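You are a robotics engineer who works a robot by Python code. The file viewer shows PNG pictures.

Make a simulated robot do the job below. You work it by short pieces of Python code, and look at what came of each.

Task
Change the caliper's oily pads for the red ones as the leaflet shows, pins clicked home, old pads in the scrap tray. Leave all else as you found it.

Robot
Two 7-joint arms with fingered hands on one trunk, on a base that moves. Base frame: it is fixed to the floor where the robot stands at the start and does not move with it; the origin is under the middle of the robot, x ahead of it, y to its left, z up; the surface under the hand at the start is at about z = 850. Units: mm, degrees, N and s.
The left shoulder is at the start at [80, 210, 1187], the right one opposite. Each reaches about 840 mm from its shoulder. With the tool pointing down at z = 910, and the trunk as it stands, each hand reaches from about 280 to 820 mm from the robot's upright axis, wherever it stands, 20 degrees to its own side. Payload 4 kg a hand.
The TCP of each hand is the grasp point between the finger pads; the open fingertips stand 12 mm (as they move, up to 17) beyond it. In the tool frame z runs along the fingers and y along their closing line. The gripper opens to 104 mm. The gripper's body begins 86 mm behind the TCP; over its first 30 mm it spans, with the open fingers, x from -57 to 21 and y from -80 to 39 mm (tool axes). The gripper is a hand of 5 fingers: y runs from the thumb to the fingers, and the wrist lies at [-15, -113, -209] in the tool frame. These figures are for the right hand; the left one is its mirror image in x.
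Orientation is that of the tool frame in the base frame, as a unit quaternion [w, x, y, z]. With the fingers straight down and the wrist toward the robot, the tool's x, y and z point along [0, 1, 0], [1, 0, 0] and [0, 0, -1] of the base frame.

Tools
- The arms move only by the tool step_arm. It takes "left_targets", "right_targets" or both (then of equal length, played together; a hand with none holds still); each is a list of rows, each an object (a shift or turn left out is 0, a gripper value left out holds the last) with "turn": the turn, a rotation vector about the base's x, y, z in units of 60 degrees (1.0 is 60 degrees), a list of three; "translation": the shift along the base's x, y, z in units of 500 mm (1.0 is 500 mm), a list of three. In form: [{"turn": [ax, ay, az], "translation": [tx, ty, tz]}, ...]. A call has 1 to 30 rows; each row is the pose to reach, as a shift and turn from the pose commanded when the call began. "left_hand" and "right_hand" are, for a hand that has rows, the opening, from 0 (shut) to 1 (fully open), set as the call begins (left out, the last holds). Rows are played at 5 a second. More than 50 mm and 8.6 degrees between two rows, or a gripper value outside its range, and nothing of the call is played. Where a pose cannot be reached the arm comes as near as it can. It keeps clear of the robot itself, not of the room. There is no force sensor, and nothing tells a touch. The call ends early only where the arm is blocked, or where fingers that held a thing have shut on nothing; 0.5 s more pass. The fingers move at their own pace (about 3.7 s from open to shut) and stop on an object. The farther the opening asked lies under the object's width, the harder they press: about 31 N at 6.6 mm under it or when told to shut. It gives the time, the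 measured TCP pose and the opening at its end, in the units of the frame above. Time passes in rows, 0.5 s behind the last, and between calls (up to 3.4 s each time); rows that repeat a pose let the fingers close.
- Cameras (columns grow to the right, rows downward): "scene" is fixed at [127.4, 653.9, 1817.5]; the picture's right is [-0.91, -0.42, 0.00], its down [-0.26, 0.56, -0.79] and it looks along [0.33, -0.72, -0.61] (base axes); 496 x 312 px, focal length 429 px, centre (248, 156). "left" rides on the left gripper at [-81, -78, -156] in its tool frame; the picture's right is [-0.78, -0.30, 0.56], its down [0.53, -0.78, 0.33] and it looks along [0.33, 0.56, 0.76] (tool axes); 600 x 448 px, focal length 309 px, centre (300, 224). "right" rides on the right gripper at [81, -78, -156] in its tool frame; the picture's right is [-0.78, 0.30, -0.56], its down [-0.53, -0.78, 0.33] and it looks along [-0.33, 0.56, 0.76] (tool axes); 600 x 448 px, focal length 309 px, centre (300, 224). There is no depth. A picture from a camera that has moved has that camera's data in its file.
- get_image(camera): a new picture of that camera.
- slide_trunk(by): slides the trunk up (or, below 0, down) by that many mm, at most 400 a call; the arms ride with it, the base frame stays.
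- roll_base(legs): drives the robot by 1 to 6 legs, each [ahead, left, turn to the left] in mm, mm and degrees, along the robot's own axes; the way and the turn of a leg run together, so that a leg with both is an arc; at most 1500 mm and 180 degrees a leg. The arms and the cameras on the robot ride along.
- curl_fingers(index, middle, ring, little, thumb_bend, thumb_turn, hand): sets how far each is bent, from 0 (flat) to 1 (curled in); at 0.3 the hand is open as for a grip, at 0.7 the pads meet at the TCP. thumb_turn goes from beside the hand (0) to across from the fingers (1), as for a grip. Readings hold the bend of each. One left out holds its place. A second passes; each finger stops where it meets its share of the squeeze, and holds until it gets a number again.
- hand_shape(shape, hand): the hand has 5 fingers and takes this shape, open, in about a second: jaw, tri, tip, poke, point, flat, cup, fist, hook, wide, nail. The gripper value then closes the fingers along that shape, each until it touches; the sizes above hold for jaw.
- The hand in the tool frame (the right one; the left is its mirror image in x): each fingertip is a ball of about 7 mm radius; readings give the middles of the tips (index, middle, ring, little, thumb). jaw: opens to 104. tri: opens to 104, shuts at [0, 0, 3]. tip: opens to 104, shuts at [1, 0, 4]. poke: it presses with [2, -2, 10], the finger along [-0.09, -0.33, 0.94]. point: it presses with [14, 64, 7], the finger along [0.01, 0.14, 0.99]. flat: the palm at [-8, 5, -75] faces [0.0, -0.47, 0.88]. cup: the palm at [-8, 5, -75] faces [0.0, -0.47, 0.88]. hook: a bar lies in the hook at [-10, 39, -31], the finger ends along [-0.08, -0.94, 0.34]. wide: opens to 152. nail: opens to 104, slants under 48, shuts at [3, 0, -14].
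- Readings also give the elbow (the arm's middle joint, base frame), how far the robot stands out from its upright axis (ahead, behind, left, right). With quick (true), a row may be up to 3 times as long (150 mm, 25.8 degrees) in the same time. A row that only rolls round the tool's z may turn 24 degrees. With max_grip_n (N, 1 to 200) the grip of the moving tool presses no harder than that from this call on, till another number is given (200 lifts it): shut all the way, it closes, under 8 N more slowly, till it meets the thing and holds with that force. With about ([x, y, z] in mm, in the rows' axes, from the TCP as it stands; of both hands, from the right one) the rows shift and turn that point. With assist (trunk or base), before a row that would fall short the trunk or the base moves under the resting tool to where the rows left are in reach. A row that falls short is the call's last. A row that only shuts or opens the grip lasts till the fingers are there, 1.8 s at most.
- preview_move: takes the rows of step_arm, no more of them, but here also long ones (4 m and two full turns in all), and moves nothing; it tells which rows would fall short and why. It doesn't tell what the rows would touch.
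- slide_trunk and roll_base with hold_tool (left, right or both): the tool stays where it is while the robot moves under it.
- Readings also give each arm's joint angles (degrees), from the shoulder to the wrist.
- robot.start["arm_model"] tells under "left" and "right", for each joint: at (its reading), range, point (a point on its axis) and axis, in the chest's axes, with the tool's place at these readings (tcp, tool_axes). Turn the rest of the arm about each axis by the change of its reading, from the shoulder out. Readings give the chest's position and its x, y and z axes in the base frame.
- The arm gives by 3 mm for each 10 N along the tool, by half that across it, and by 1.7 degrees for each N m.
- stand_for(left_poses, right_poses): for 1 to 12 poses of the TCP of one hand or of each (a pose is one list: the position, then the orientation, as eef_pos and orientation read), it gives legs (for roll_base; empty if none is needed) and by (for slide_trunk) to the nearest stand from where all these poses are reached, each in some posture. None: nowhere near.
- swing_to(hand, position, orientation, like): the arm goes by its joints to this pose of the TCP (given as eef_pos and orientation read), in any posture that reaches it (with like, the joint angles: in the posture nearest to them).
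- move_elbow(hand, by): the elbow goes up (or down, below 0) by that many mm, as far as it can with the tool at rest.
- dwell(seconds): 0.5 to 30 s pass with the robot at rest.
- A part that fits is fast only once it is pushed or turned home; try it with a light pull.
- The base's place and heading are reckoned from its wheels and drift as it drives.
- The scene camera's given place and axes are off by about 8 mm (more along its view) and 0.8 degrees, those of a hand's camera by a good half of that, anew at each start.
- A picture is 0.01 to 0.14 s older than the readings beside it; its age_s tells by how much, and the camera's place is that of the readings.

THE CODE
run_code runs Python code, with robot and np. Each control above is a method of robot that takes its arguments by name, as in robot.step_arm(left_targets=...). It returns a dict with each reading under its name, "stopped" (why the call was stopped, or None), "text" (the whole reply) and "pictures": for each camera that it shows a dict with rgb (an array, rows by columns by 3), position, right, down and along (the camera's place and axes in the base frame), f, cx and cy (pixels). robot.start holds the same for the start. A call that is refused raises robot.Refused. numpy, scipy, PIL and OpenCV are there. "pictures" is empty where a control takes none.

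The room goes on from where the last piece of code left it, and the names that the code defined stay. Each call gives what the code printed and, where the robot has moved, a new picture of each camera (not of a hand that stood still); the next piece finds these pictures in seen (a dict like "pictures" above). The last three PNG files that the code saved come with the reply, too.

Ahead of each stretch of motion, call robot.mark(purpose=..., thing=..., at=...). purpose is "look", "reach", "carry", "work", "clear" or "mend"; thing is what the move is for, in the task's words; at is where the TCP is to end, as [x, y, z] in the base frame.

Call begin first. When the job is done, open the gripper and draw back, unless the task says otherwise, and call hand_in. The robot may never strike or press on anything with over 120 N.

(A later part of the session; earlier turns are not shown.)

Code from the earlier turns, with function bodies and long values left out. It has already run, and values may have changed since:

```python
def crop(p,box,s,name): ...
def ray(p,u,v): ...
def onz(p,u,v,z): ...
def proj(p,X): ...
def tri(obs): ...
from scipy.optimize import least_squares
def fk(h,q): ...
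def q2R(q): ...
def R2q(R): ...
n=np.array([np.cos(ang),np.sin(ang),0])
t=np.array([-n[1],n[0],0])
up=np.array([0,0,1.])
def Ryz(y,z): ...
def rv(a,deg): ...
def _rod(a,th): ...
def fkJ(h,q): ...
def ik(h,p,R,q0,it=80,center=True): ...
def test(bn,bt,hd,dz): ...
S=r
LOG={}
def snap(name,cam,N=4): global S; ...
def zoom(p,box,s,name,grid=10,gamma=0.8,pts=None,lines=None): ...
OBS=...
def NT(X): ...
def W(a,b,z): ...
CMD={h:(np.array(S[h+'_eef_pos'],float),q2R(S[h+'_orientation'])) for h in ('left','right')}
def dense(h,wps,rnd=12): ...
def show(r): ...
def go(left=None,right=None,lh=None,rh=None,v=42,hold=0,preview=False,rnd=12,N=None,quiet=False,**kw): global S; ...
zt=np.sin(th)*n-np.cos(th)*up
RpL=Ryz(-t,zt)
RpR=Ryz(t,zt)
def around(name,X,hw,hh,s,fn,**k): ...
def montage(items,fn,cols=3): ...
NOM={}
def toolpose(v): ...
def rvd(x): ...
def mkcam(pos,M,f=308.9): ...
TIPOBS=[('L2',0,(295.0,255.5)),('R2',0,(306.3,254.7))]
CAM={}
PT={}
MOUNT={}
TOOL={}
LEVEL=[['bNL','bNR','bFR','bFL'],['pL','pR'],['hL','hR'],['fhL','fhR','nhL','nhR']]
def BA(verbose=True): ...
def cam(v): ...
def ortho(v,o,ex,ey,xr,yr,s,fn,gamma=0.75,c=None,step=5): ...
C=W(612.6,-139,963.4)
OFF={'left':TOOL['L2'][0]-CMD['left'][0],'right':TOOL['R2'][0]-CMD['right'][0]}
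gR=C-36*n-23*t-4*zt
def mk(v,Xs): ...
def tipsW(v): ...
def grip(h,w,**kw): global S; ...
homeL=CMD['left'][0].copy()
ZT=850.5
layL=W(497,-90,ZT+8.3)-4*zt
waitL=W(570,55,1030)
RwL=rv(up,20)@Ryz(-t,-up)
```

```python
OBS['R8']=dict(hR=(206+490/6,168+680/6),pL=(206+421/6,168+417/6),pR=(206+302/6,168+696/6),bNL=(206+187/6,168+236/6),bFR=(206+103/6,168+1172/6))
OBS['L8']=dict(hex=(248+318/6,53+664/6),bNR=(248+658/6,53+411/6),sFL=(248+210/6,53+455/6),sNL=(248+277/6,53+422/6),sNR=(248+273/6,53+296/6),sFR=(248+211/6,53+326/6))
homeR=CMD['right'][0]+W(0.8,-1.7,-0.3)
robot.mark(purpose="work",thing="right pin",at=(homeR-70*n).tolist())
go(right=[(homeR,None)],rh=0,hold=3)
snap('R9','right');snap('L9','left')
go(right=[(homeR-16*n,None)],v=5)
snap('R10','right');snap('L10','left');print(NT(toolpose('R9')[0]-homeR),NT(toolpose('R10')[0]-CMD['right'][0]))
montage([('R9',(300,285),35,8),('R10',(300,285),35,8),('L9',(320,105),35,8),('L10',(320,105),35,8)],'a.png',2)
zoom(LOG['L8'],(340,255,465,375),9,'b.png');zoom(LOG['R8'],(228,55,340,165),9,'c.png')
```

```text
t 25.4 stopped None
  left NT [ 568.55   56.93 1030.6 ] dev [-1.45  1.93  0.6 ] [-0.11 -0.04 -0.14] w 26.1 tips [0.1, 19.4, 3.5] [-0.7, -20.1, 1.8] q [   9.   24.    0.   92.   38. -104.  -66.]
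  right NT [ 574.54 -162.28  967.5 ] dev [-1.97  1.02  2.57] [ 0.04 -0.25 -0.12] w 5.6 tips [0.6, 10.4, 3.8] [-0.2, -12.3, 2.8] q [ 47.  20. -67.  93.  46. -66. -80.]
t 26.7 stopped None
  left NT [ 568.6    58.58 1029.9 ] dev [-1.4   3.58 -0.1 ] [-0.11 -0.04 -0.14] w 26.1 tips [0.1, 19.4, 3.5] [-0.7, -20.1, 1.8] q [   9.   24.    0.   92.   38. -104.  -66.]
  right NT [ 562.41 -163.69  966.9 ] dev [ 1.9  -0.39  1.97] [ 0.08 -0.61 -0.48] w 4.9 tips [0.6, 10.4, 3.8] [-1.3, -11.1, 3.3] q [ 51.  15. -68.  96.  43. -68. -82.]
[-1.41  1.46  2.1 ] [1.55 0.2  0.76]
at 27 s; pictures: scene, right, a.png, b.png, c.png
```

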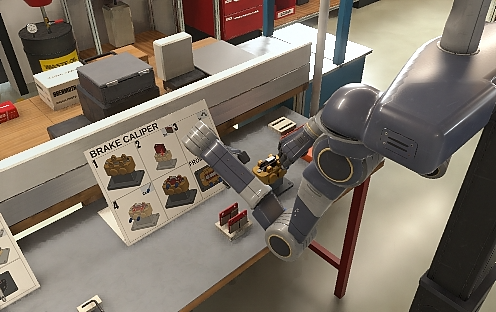

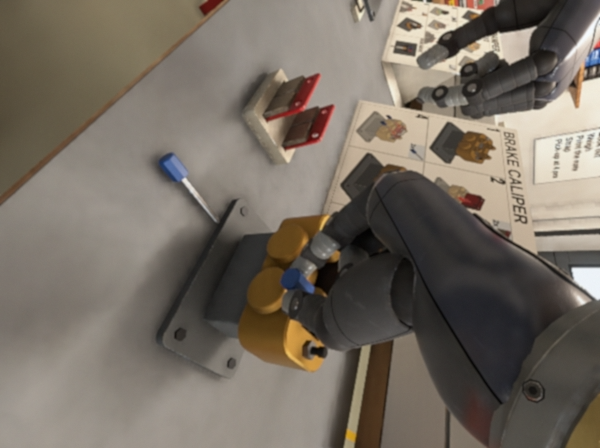

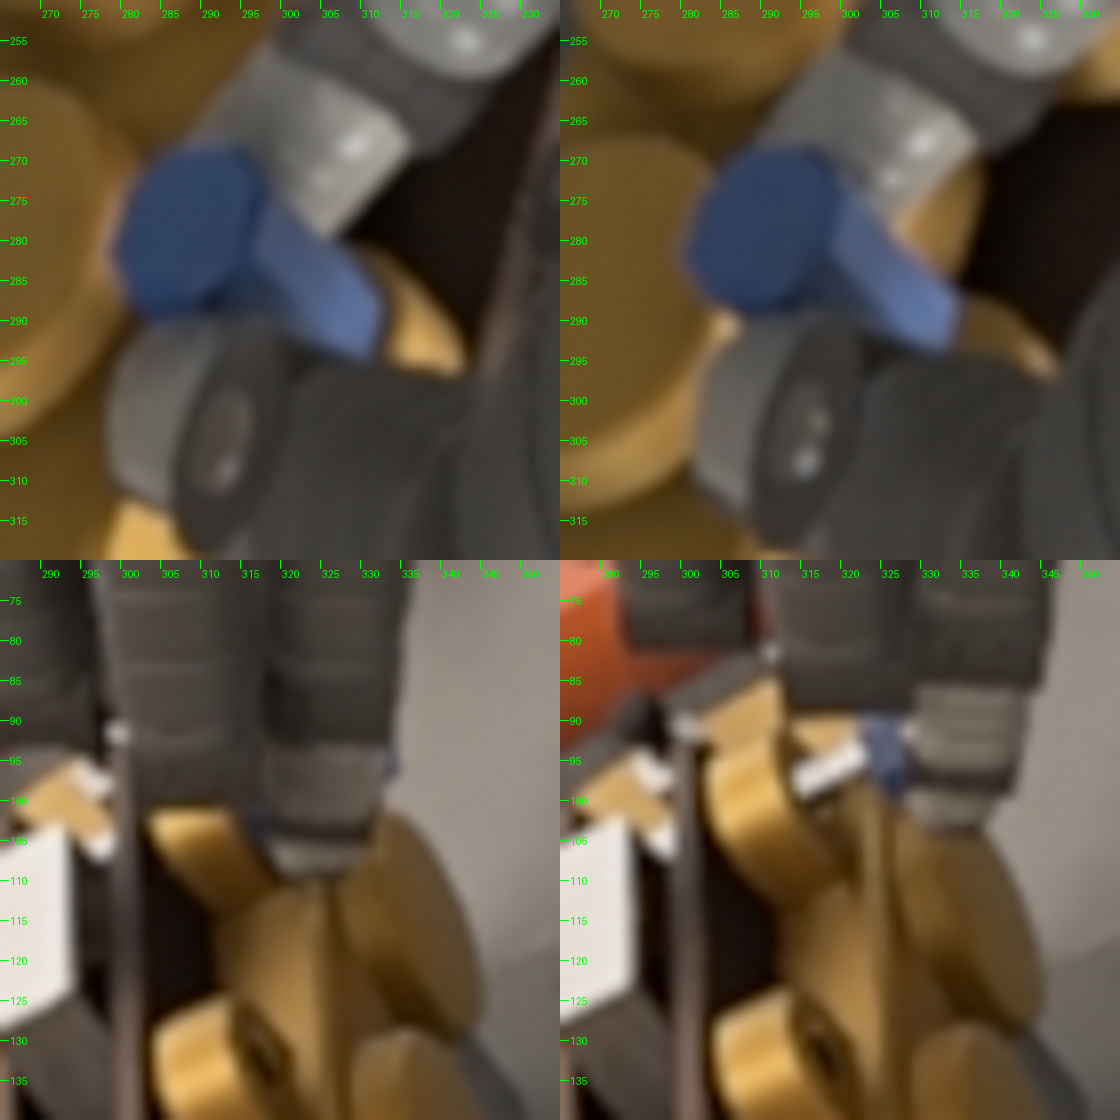

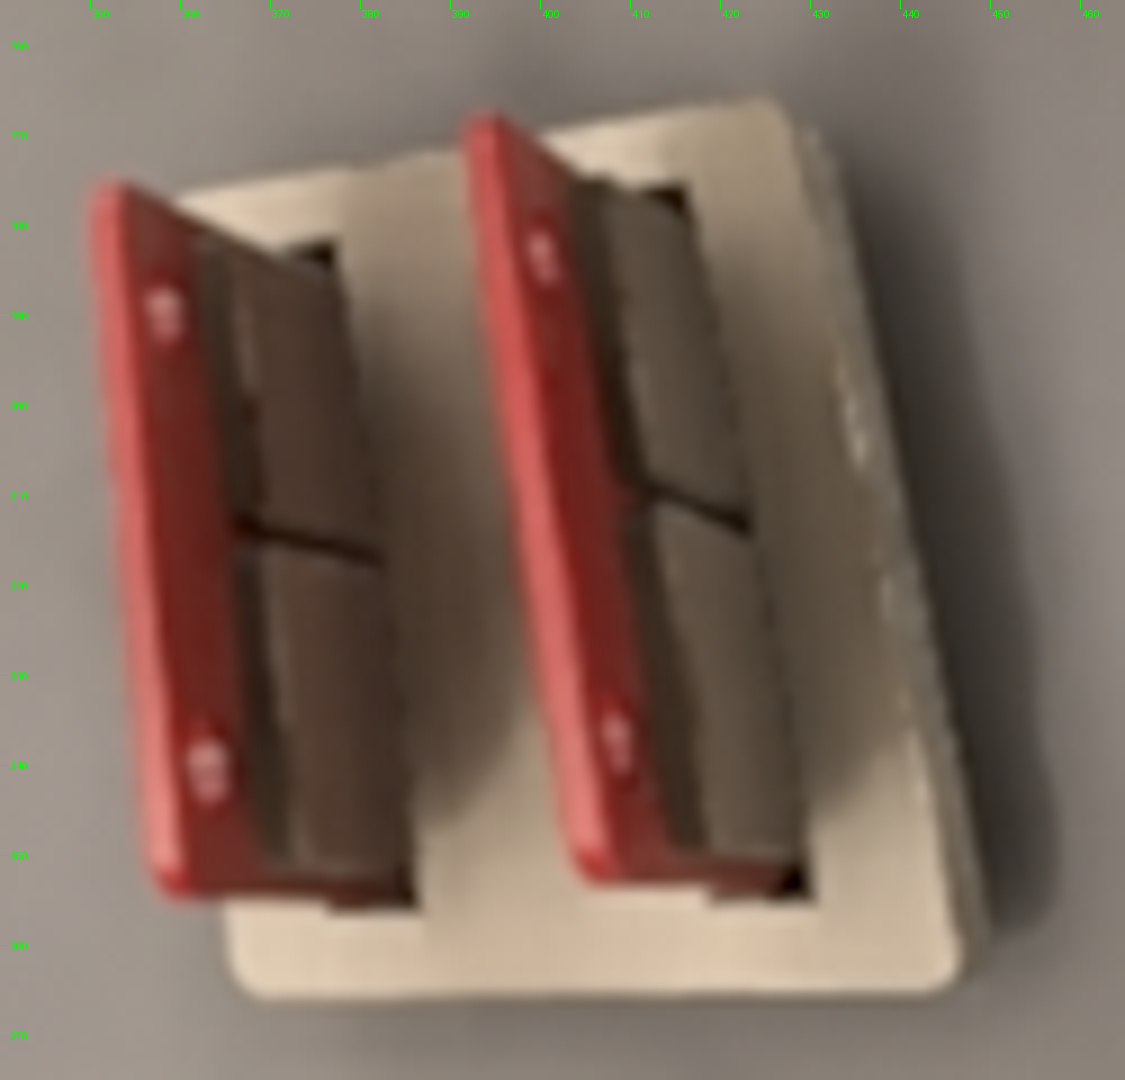

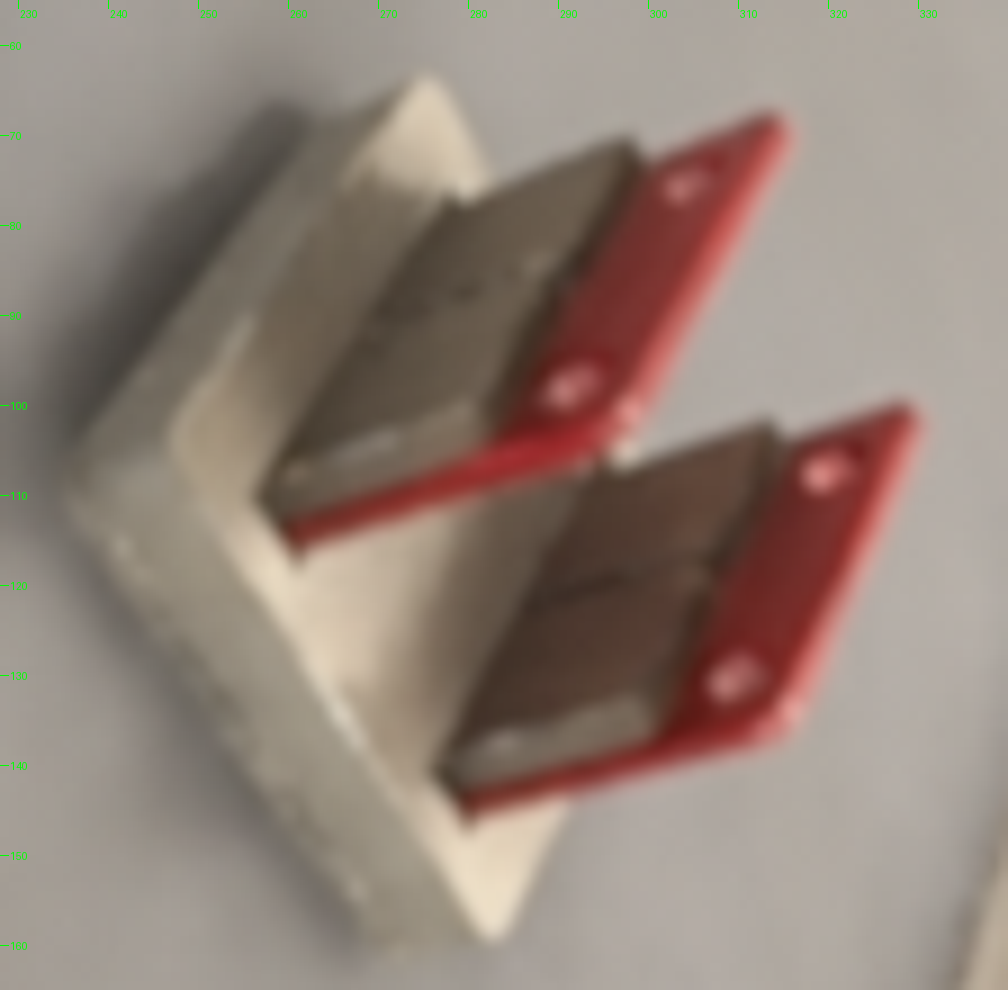

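```python
OBS['L8'].update(fhL=(340+208/9,255+769/9),fhR=(340+164/9,255+313/9),nhL=(340+616/9,255+736/9),nhR=(340+542/9,255+257/9))
OBS['R8'].update(fhL=(228+823/9,55+472/9),fhR=(228+734/9,55+680/9),nhL=(228+685/9,55+185/9),nhR=(228+571/9,55+385/9))
go(right=[(homeR-72*n,None)],v=12)
snap('R11','right');snap('L11','left');print(NT(toolpose('R11')[0]-CMD['right'][0]))
around('R11',C-25*n-40*up,110,100,6,'a.png',pts=mk('R11',list(PT.values())));around('L11',C-50*n-5*t,90,60,8,'b.png',pts=mk('L11',[C-23*t+a*n for a in (-25,31-72,-25-72,-44.3-72)]))
BA()
```

```text
t 28.3 stopped None
  left NT [ 567.1    58.27 1031.7 ] dev [-2.9   3.27  1.7 ] [-0.11 -0.04 -0.14] w 26.1 tips [0.1, 19.4, 3.5] [-0.7, -20.1, 1.8] q [   9.   24.    0.   91.   38. -104.  -66.]
  right NT [ 501.51 -161.83  968.1 ] dev [-3.    1.47  3.17] [ 0.01 -0.12 -0.1 ] w 5.0 tips [0.6, 10.4, 3.8] [0.7, -10.8, 2.8] q [  66.  -11.  -66.  107.   29.  -81. -100.]
[-2.43  2.07  2.35]
a.png origin (np.int64(200), np.int64(206)) scale 6
b.png origin (np.int64(249), np.int64(42)) scale 8
cost 41.886192645312406 mounts [-0.16  2.58  1.85  0.24  0.29  0.47] [ 3.9  -1.99 -3.97 -0.33 -0.12  0.13] sd [0.95 0.85 1.23 0.13 0.16 0.17 0.98 0.96 1.35 0.15 0.14 0.16] drift [-1.1  -0.67  0.07 -0.03]
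R0 [0.23 0.02 0.28] [ 0.   -0.1  -0.01] rms 0.27
L1 [ 0.54 -0.01 -1.19] [ 0.05 -0.02 -0.08] rms 0.27
L2 [ 0.33 -0.06  0.36] [-0.04  0.04  0.03] rms 0.41
R2 [-0.13 -0.21 -0.26] [-0.06  0.   -0.04] rms 0.41
L0 [-0.26 -0.07 -0.09] [ 0.01  0.02 -0.02] rms 0.1
L3 [0.24 0.02 0.39] [ 0.02 -0.03  0.01] rms 0.17
L6 [-0.13  0.41 -0.02] [ 0.02 -0.01  0.02] rms 0.1
R8 [-0.01 -0.16  0.23] [-0.    0.01  0.01] rms 0.16
L8 [-0.87  0.05  0.09] [-0.01  0.05  0.02] rms 0.16
bFL [645.82 -76.59 862.21] [0.92 0.74 1.09]
bFR [ 645.51 -202.9   862.23] [0.83 0.8  1.08]
bNL [579.92 -76.61 862.25] [0.68 0.6  1.08]
bNR [ 579.66 -202.36  862.2 ] [0.71 0.72 1.07]
fhL [585.77  83.58 905.2 ] [0.82 0.72 1.2 ]
fhR [585.46  37.51 905.31] [0.77 0.68 1.19]
hL [ 568.78 -116.38  962.96] [0.64 0.61 1.  ]
hR [ 568.39 -162.23  962.83] [0.67 0.63 1.  ]
hex [613.21 -90.6  958.18] [0.66 0.63 1.05]
nhL [544.24  82.86 905.4 ] [0.79 0.7  1.2 ]
nhR [544.23  37.75 905.29] [0.74 0.66 1.18]
nip [ 612.65 -188.28  967.27] [0.76 0.7  1.46]
pL [ 578.28 -118.72  928.88] [0.67 0.62 1.02]
pR [ 577.84 -160.16  929.03] [0.69 0.64 1.02]
sFL [ 620.1  -125.12  980.01] [0.69 0.66 1.07]
sFR [ 619.88 -154.48  980.05] [0.73 0.68 1.15]
sNL [ 605.86 -125.    980.38] [0.67 0.65 1.06]
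sNR [ 606.05 -154.09  980.08] [0.69 0.66 1.07]
at 28 s; pictures: scene, right, a.png, b.png
```

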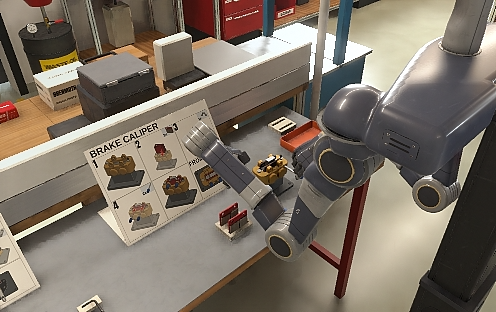

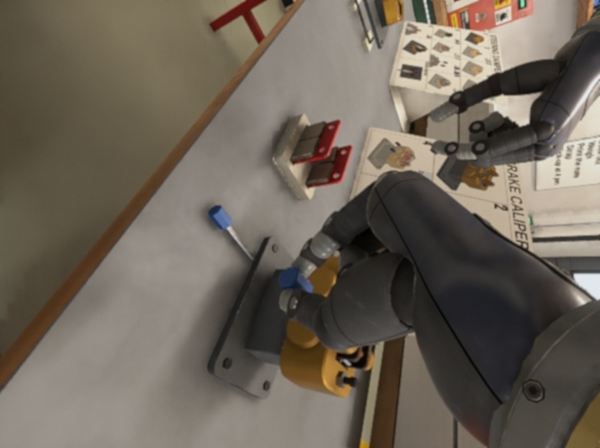

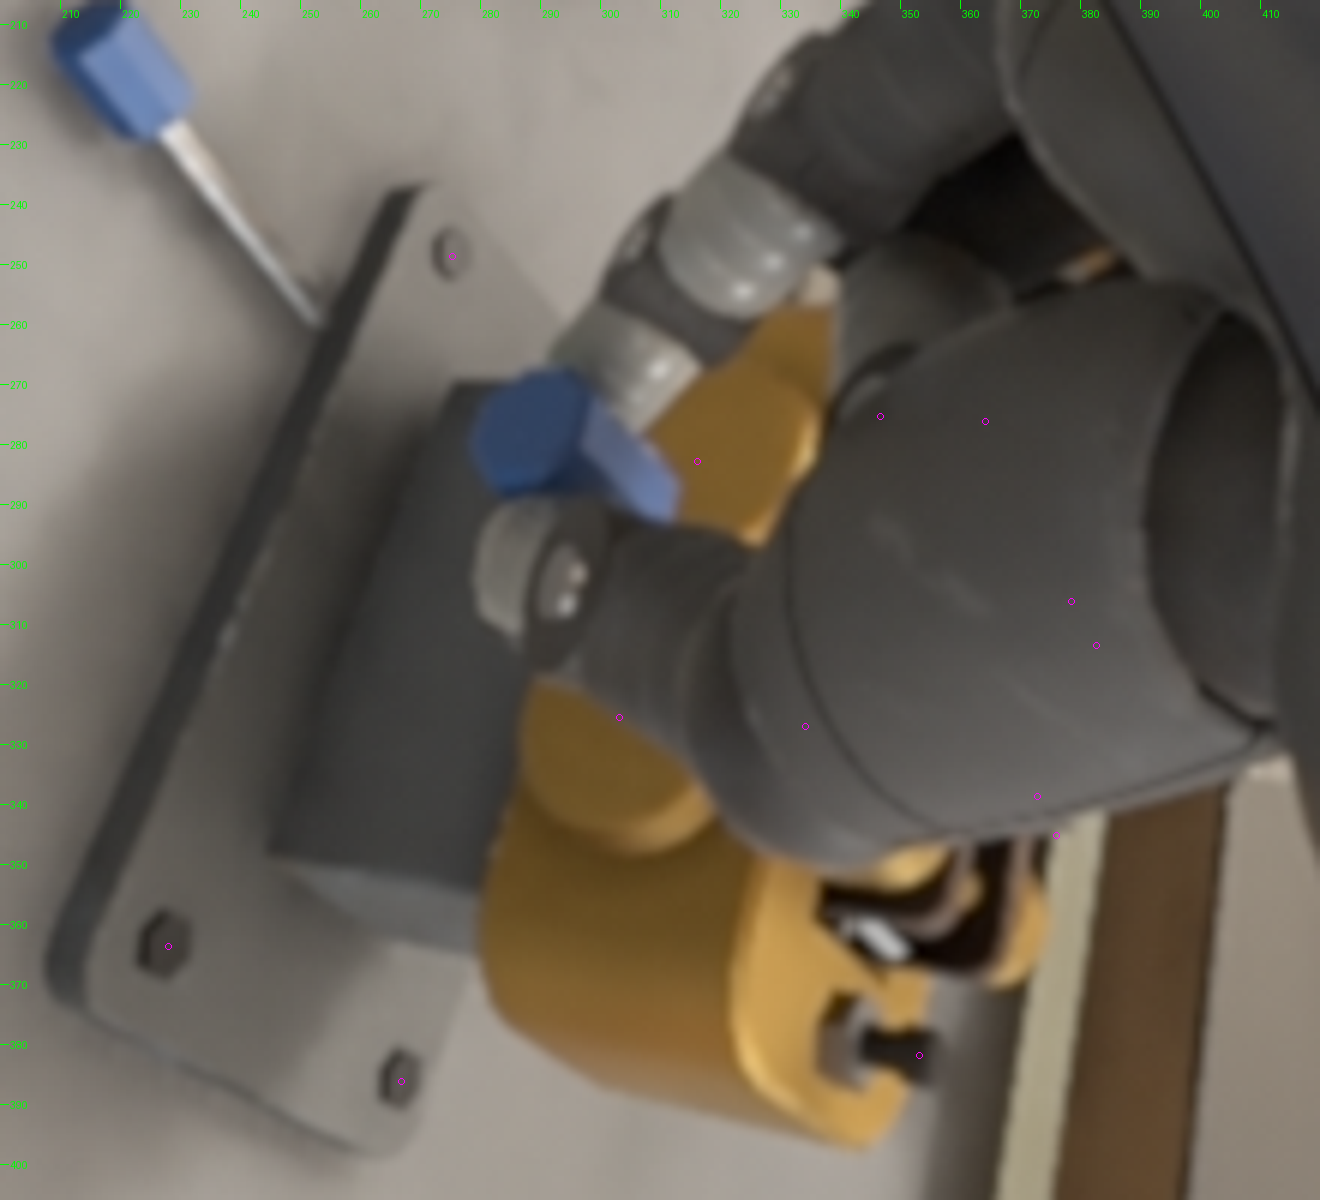

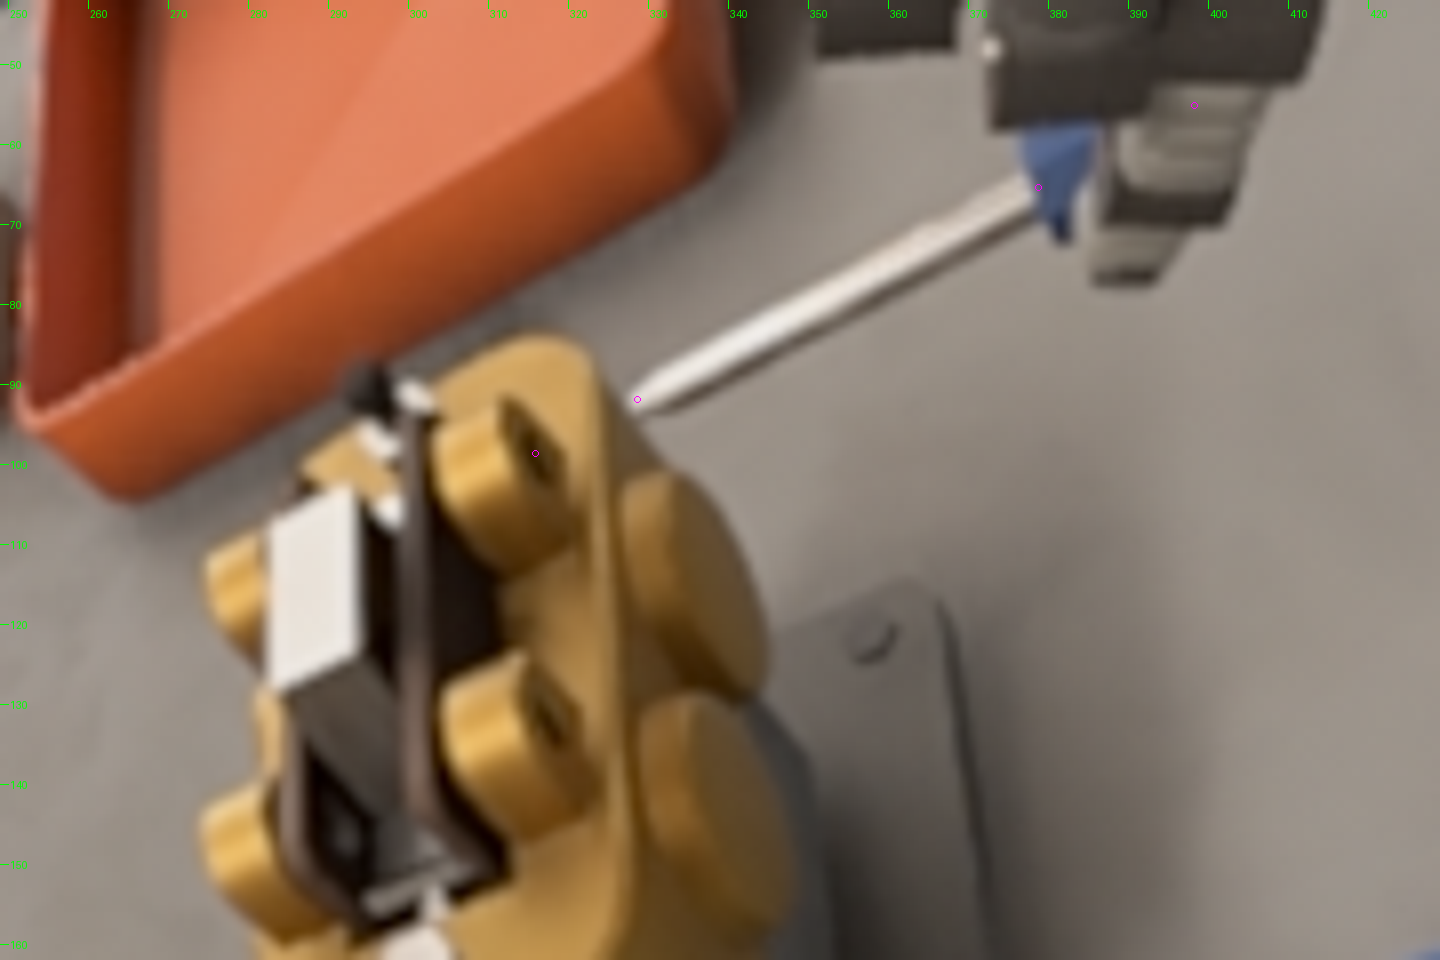

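```python
C=W(612.9,-139.4,962.9);ZT=850.2
OBS['R11']=dict(bNL=(200+452/6,206+254/6),bNR=(200+168/6,206+944/6),bFR=(200+402/6,206+1079/6))
OFF['right']=W(-1.9,1.4,2.2)
layR=W(490,-190,ZT+8.3)-4*zt
robot.mark(purpose="carry",thing="right pin",at=layR.tolist())
go(right=[(layR-OFF['right']+25*up,None),(layR-OFF['right'],None)],v=20)
robot.mark(purpose="clear",thing="right pin",at=(layR+60*up).tolist())
grip('right',24)
RsR=Ryz(t,-up)
robot.mark(purpose="reach",thing="spring",at=(C+45*up).tolist())
go(right=[(CMD['right'][0]+130*up+10*n,None),(C+55*up-50*n,rv(t,-8)@RsR),(C+45*up-OFF['right'],RsR)],rh=42,v=36,rnd=25)
snap('R12','right');snap('L12','left');print(NT(toolpose('R12')[0]-CMD['right'][0]),[NT(x-C) for x in tipsW('R12')])
around('R12',C-20*n-20*up,110,100,6,'a.png',pts=mk('R12',list(PT.values())));around('L12',C-50*n-20*up,110,75,6,'b.png',pts=mk('L12',list(PT.values())+list(tipsW('R12'))))
```

```text
t 30.1 stopped None
  left NT [ 566.79   58.24 1031.7 ] dev [-3.21  3.24  1.7 ] [-0.11 -0.04 -0.14] w 26.1 tips [0.1, 19.4, 3.5] [-0.7, -20.1, 1.8] q [   9.   24.    0.   91.   38. -104.  -66.]
  right NT [ 487.01 -189.85  863.1 ] dev [-3.2   1.55  3.17] [ 0.25 -0.3   0.07] w 5.0 tips [0.6, 10.4, 3.8] [0.7, -10.8, 2.8] q [  65.  -17.  -49.   91.   32.  -72. -125.]
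t 31.6 stopped None
  left NT [ 567.36   58.16 1031.3 ] dev [-2.64  3.16  1.3 ] [-0.11 -0.04 -0.14] w 26.1 tips [0.1, 19.4, 3.5] [-0.7, -20.1, 1.8] q [   9.   24.    0.   91.   38. -104.  -66.]
  right NT [ 488.21 -190.1   861.2 ] dev [-2.    1.3   1.27] [ 0.04 -0.25 -0.12] w 25.1 tips [0.3, 13.1, 1.6] [-0.2, -10.9, 2.0] q [  65.  -17.  -49.   91.   32.  -72. -125.]
t 34.3 stopped None
  left NT [ 567.04   57.91 1031.6 ] dev [-2.96  2.91  1.6 ] [-0.11 -0.04 -0.14] w 26.1 tips [0.1, 19.4, 3.5] [-0.7, -20.1, 1.8] q [   9.   24.    0.   92.   38. -104.  -66.]
  right NT [ 611.54 -138.72 1008.7 ] dev [-3.26  2.08  3.  ] [-0.02  0.11 -0.24] w 40.7 tips [0.4, 27.8, 3.7] [0.4, -27.9, 3.2] q [ 21.  46. -53.  68.  69. -81. -62.]
[-3.15  2.03  2.31] [array([-1.56, 28.44, 41.45]), array([ -1.77, -27.26,  41.87])]
a.png origin (np.int64(121), np.int64(186)) scale 6
b.png origin (np.int64(237), np.int64(42)) scale 6
at 34 s; pictures: scene, right, a.png, b.png
```

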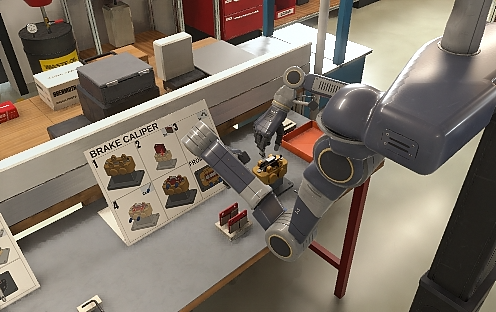

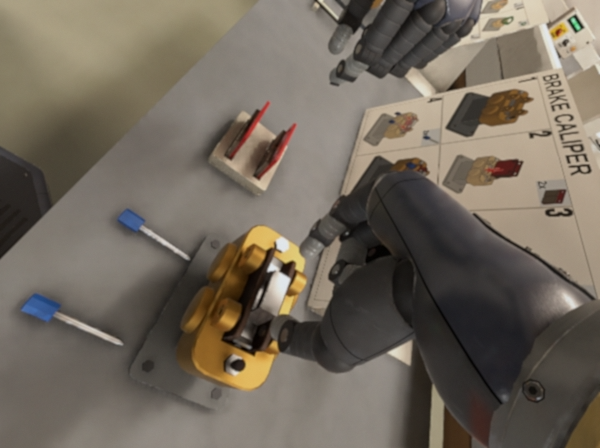

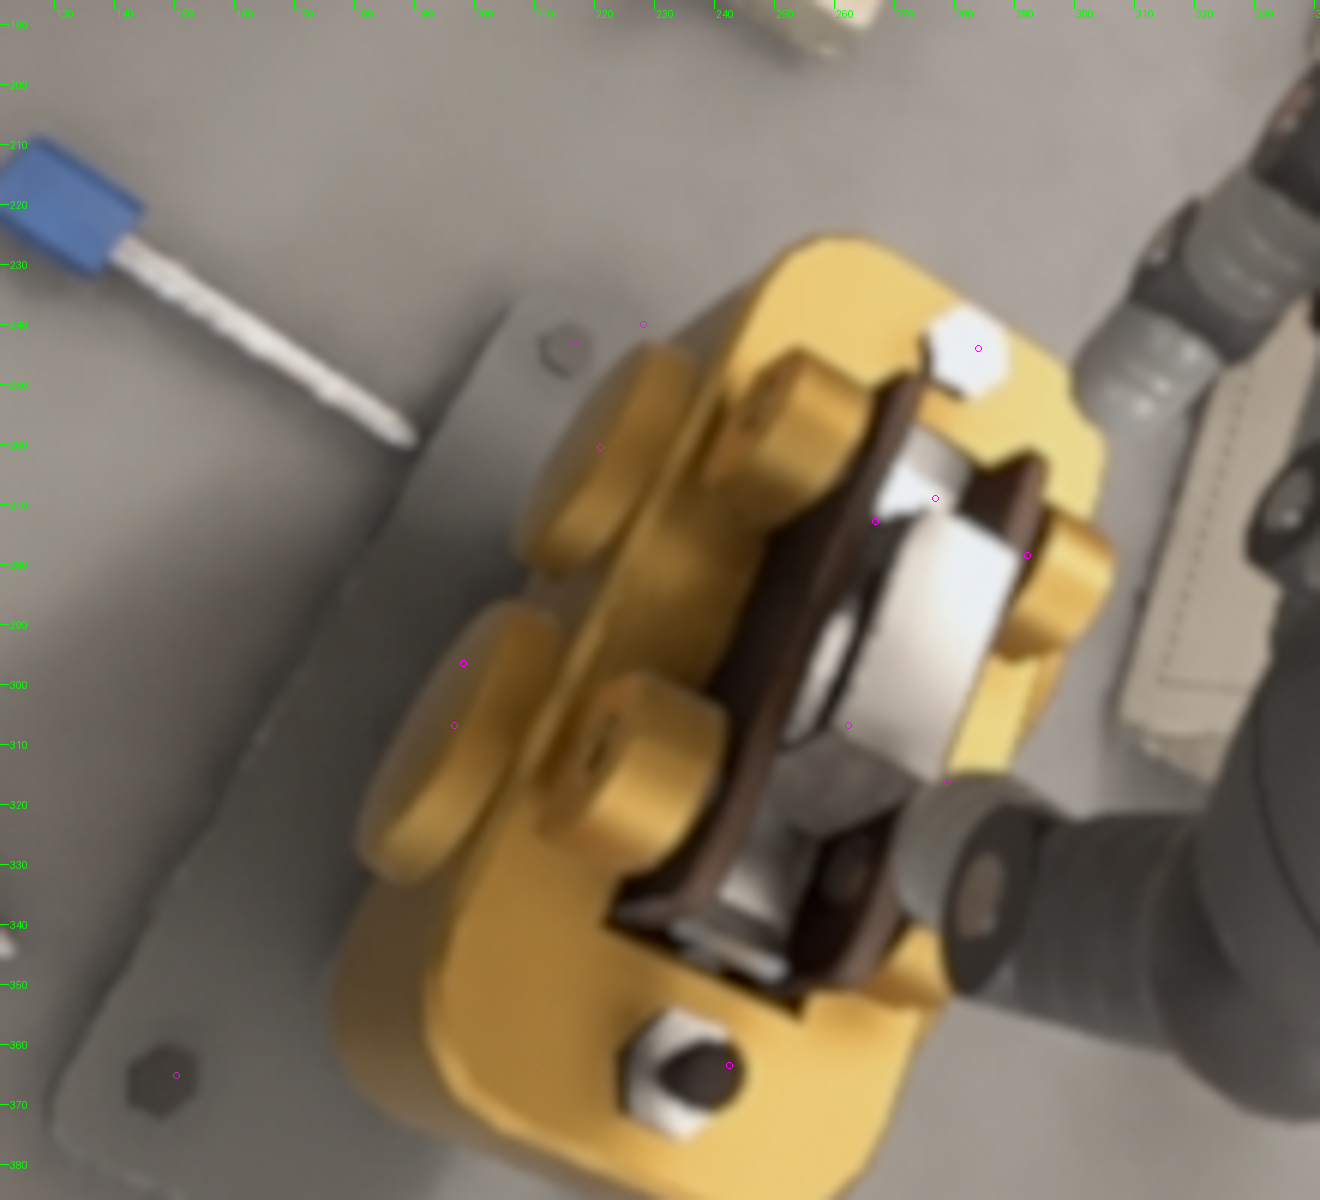

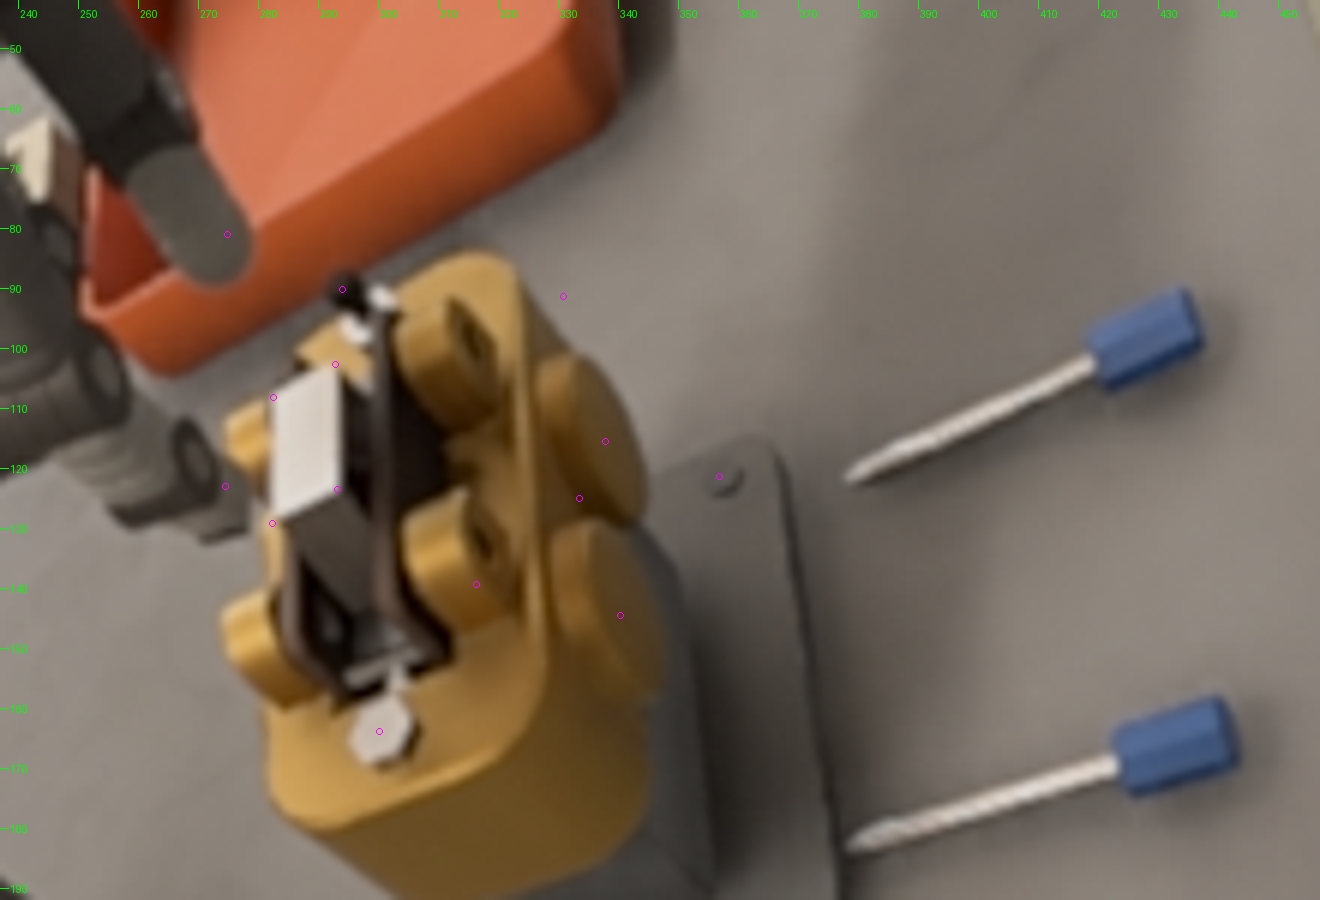

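```python
for k,v in dict(L2=W(545,-115,1015),R2=W(545,-270,1000),L3=homeL,L6=homeL-72*n,L8=waitL,L11=waitL,L12=waitL,R8=homeR-W(.8,-1.7,-.3),R11=homeR-72*n,R12=CMD['right'][0]).items(): LOG[k]['cmd']=v.copy()
_snap=snap
def snap(name,c,N=4):
    p=_snap(name,c,N)
    if c!='scene': p['cmd']=CMD[c][0].copy()
    return p
def px(o,s,**k): return {a:(o[0]+b[0]/s,o[1]+b[1]/s) for a,b in k.items()}
OBS['R12']=px((121,186),6,hex=(967,352),bNL=(567,347),bNR=(165,1079),nip=(716,1075),sNL=(926,503),sFL=(1019,556),sNR=(836,728))
CO={}
def BA(verbose=True):
    views=list(OBS);names=sorted({k for v in views for k in OBS[v] if sum(k in OBS[w] for w in views)>1})
    TP={v:toolpose(v) for v in views}
    X0=np.array([tri([(LOG[v],*OBS[v][k][:2]) for v in views if k in OBS[v]])[0] for k in names])
    nv=len(views);idx={v:[i for i,k in enumerate(names) if k in OBS[v]] for v in views}
    UV={v:np.array([OBS[v][names[i]][:2] for i in idx[v]]).reshape(-1,2) for v in views}
    B=22
    def unpack(x):
        m={h:(NOM[h][0]+x[6*i:6*i+3],rvd(x[6*i+3:6*i+6])@NOM[h][1]) for i,h in enumerate(('left','right'))}
        cams={};tools={}
        for i,v in enumerate(views):
            d=x[B+6*i:B+6+6*i];p,R=TP[v];p=p+d[:3];R=rvd(d[3:])@R
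            if v in('L0','R0'):
                Rz=rvd([0,0,x[15]]);p=Rz@p+x[12:15];R=Rz@R
            c,M=m[LOG[v]['cam']];cams[v]=mkcam(p+R@c,R@M);tools[v]=(p,R)
        return m,cams,tools,X0+x[B+6*nv:].reshape(-1,3)
    sig=np.r_[[3,3,3,.4,.4,.4]*2,4,4,.5,.4,[5]*6,[.9,.9,.9,.1,.1,.1]*nv]
    def f(x):
        m,cams,tools,X=unpack(x);e=[x[:B+6*nv]/sig]
        for v in views:
            e.append(((proj(cams[v],X[idx[v]])-UV[v])/0.4).ravel())
            if 'cmd' in LOG[v]: e.append((tools[v][0]-LOG[v]['cmd']-(x[16:19] if v[0]=='L' else x[19:22]))/0.6)
        for v,i,uv in TIPOBS: e.append((proj(mkcam(*m[LOG[v]['cam']]),LOG[v]['tips'][i])-uv)/1.5)
        for L in LEVEL:
            z=np.array([X[names.index(k),2] for k in L if k in names]);e.append((z-z.mean())/0.2)
        return np.concatenate(e)
    s=least_squares(f,np.zeros(B+6*nv+3*len(names)),loss='soft_l1',f_scale=2)
    m,cams,tools,X=unpack(s.x);MOUNT.update(m);CAM.update(cams);TOOL.update(tools);PT.update(dict(zip(names,X)))
    CO['left']=s.x[16:19];CO['right']=s.x[19:22]
    print('cost',s.cost,'mounts',s.x[:6],s.x[6:12],'off',NT(CO['left']),NT(CO['right']))
    if verbose:
        for i,v in enumerate(views): print(v,NT(s.x[B+6*i:B+3+6*i]),s.x[B+3+6*i:B+6+6*i],'rms',np.sqrt(((proj(cams[v],X[idx[v]])-UV[v])**2).mean()).round(2),NT(tools[v][0]-LOG[v]['cmd']) if 'cmd' in LOG[v] else '')
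        for i,k in enumerate(names): print(k,NT(X[i]))
BA()
ortho('R12',C+11*up,-t,n,(-60,60),(-40,35),10,'a.png',gamma=0.6)
ortho('R12',C+7*n,-t,up,(-45,45),(-25,25),10,'b.png',gamma=0.6)
zoom(LOG['L8'],(40,185,100,240),10,'c.png')
```

```text
cost 53.57515417654258 mounts [-0.02  2.84  2.39  0.27  0.26  0.54] [ 3.61 -0.99 -3.06 -0.3  -0.07  0.18] off [-1.36  1.34  0.99] [-2.06  1.52  2.22]
R0 [0.   0.36 0.09] [-0.01 -0.08  0.01] rms 0.27 
L1 [ 0.1   0.04 -1.76] [ 0.08 -0.02 -0.09] rms 0.28 
L2 [ 0.26 -0.09  0.38] [-0.05  0.04  0.03] rms 0.42 [-1.17  1.42  0.85]
R2 [-0.46  0.24 -0.21] [-0.09  0.01 -0.08] rms 0.41 [-1.35 -0.13  1.91]
L0 [-0.05 -0.4  -0.05] [-0.01  0.01 -0.01] rms 0.12 
L3 [-0.26  0.28  0.81] [ 0.01 -0.04  0.01] rms 0.17 [-0.86  0.83  1.18]
L6 [ 0.24  0.35 -0.07] [0.02 0.   0.01] rms 0.14 [-1.75  1.3   0.81]
R8 [-0.21 -0.41  0.28] [-0.    0.01  0.01] rms 0.16 [-2.18  1.5   2.2 ]
L8 [-0.56 -0.51 -0.12] [-0.    0.05  0.01] rms 0.16 [-1.69  1.81  1.12]
R11 [ 0.32 -0.31 -0.06] [ 0.01 -0.01  0.  ] rms 0.05 [-2.12  1.76  2.29]
R12 [0.76 0.38 0.19] [ 0.04 -0.   -0.  ] rms 0.2 [-2.39  2.42  2.5 ]
bFL [645.26 -76.75 862.4 ]
bFR [ 644.74 -202.61  862.43]
bNL [579.68 -76.73 862.42]
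bNR [ 579.11 -201.99  862.39]
fhL [585.78  82.88 905.15]
fhR [585.38  36.94 905.27]
hL [ 568.51 -116.39  962.83]
hR [ 568.01 -162.1   962.73]
hex [612.82 -90.84 957.92]
nhL [544.37  82.22 905.35]
nhR [544.3   37.24 905.25]
nip [ 612.27 -188.3   966.77]
pL [ 577.95 -118.69  928.84]
pR [ 577.39 -159.98  929.04]
sFL [ 619.61 -125.07  979.94]
sFR [ 619.42 -154.46  979.78]
sNL [ 605.56 -125.12  980.11]
sNR [ 605.55 -154.01  979.87]
at 34 s; pictures: a.png, b.png, c.png
```

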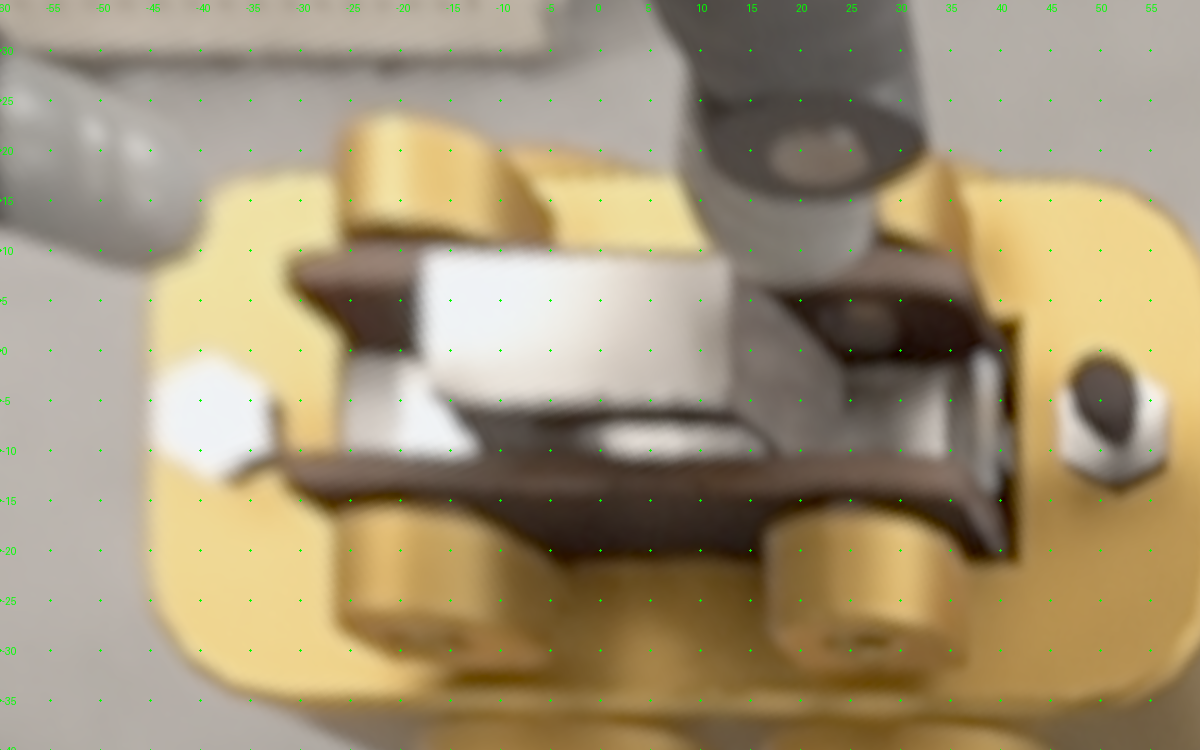

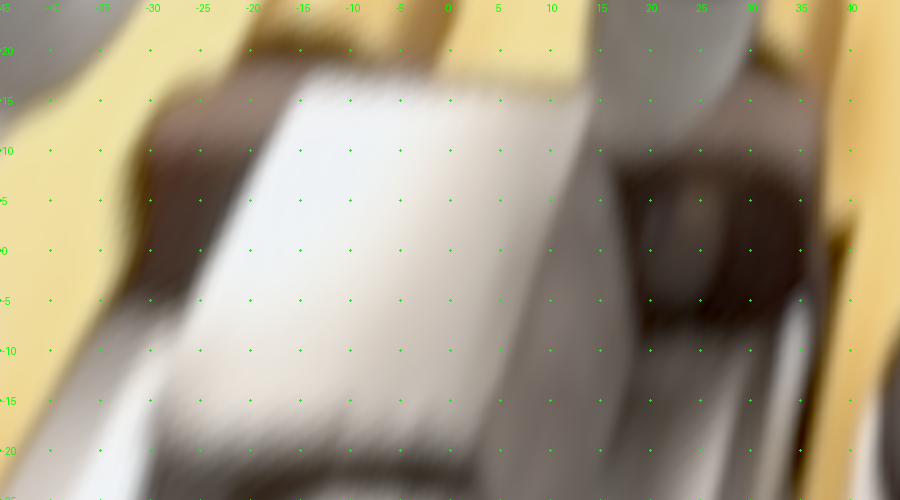

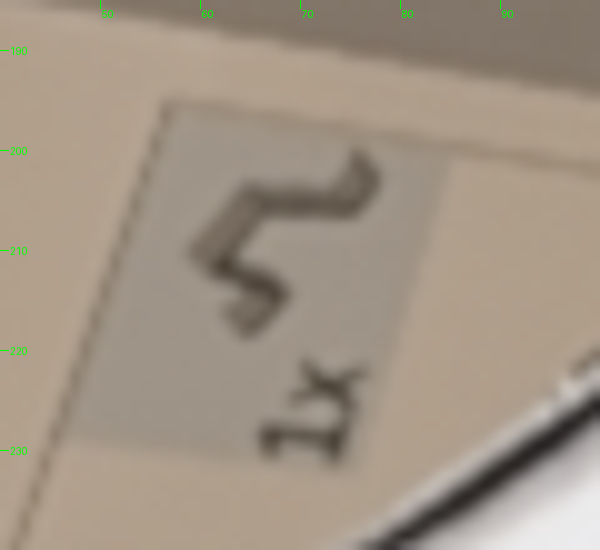

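```python
C=W(612.5,-139.5,962.8)
OFF['right']=W(-2.2,2.0,2.4)
gS=C+16.3*up
robot.mark(purpose="reach",thing="spring",at=gS.tolist())
go(right=[(gS-OFF['right'],None)],v=14)
grip('right',0,max_grip_n=8)
homeS=CMD['right'][0].copy()
snap('R13','right');snap('L13','left');print(NT(toolpose('R13')[0]-CMD['right'][0]),[NT(x-C) for x in tipsW('R13')])
around('R13',C,75,85,6,'a.png');around('L13',C+10*up,50,55,9,'b.png')
```

```text
t 35.3 stopped None
  left NT [ 569.07   57.48 1032.1 ] dev [-0.93  2.48  2.1 ] [-0.11 -0.04 -0.14] w 26.1 tips [0.1, 19.4, 3.5] [-0.7, -20.1, 1.8] q [   9.   24.    0.   92.   38. -104.  -66.]
  right NT [ 612.72 -138.43  978.1 ] dev [-1.98  3.07  1.4 ] [-0.02  0.11 -0.24] w 40.7 tips [0.4, 27.8, 3.7] [0.4, -27.9, 3.2] q [ 21.  44. -54.  65.  68. -78. -66.]
t 36.8 stopped None
  left NT [ 568.98   57.44 1032.1 ] dev [-1.02  2.44  2.1 ] [-0.11 -0.04 -0.14] w 26.1 tips [0.1, 19.4, 3.5] [-0.7, -20.1, 1.8] q [   9.   24.    0.   92.   38. -104.  -66.]
  right NT [ 612.99 -138.53  978.5 ] dev [-1.71  2.97  1.8 ] [ 0.   -0.   -0.24] w 26.8 tips [0.8, 18.6, 4.1] [0.4, -21.9, 3.3] q [ 21.  44. -54.  65.  68. -78. -66.]
[-1.78  3.37  1.07] [array([-0.31, 19.98, 10.9 ]), array([ -0.06, -20.52,  11.65])]
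a.png origin (np.int64(210), np.int64(202)) scale 6
b.png origin (np.int64(246), np.int64(63)) scale 9
at 37 s; pictures: scene, right, a.png, b.png
```

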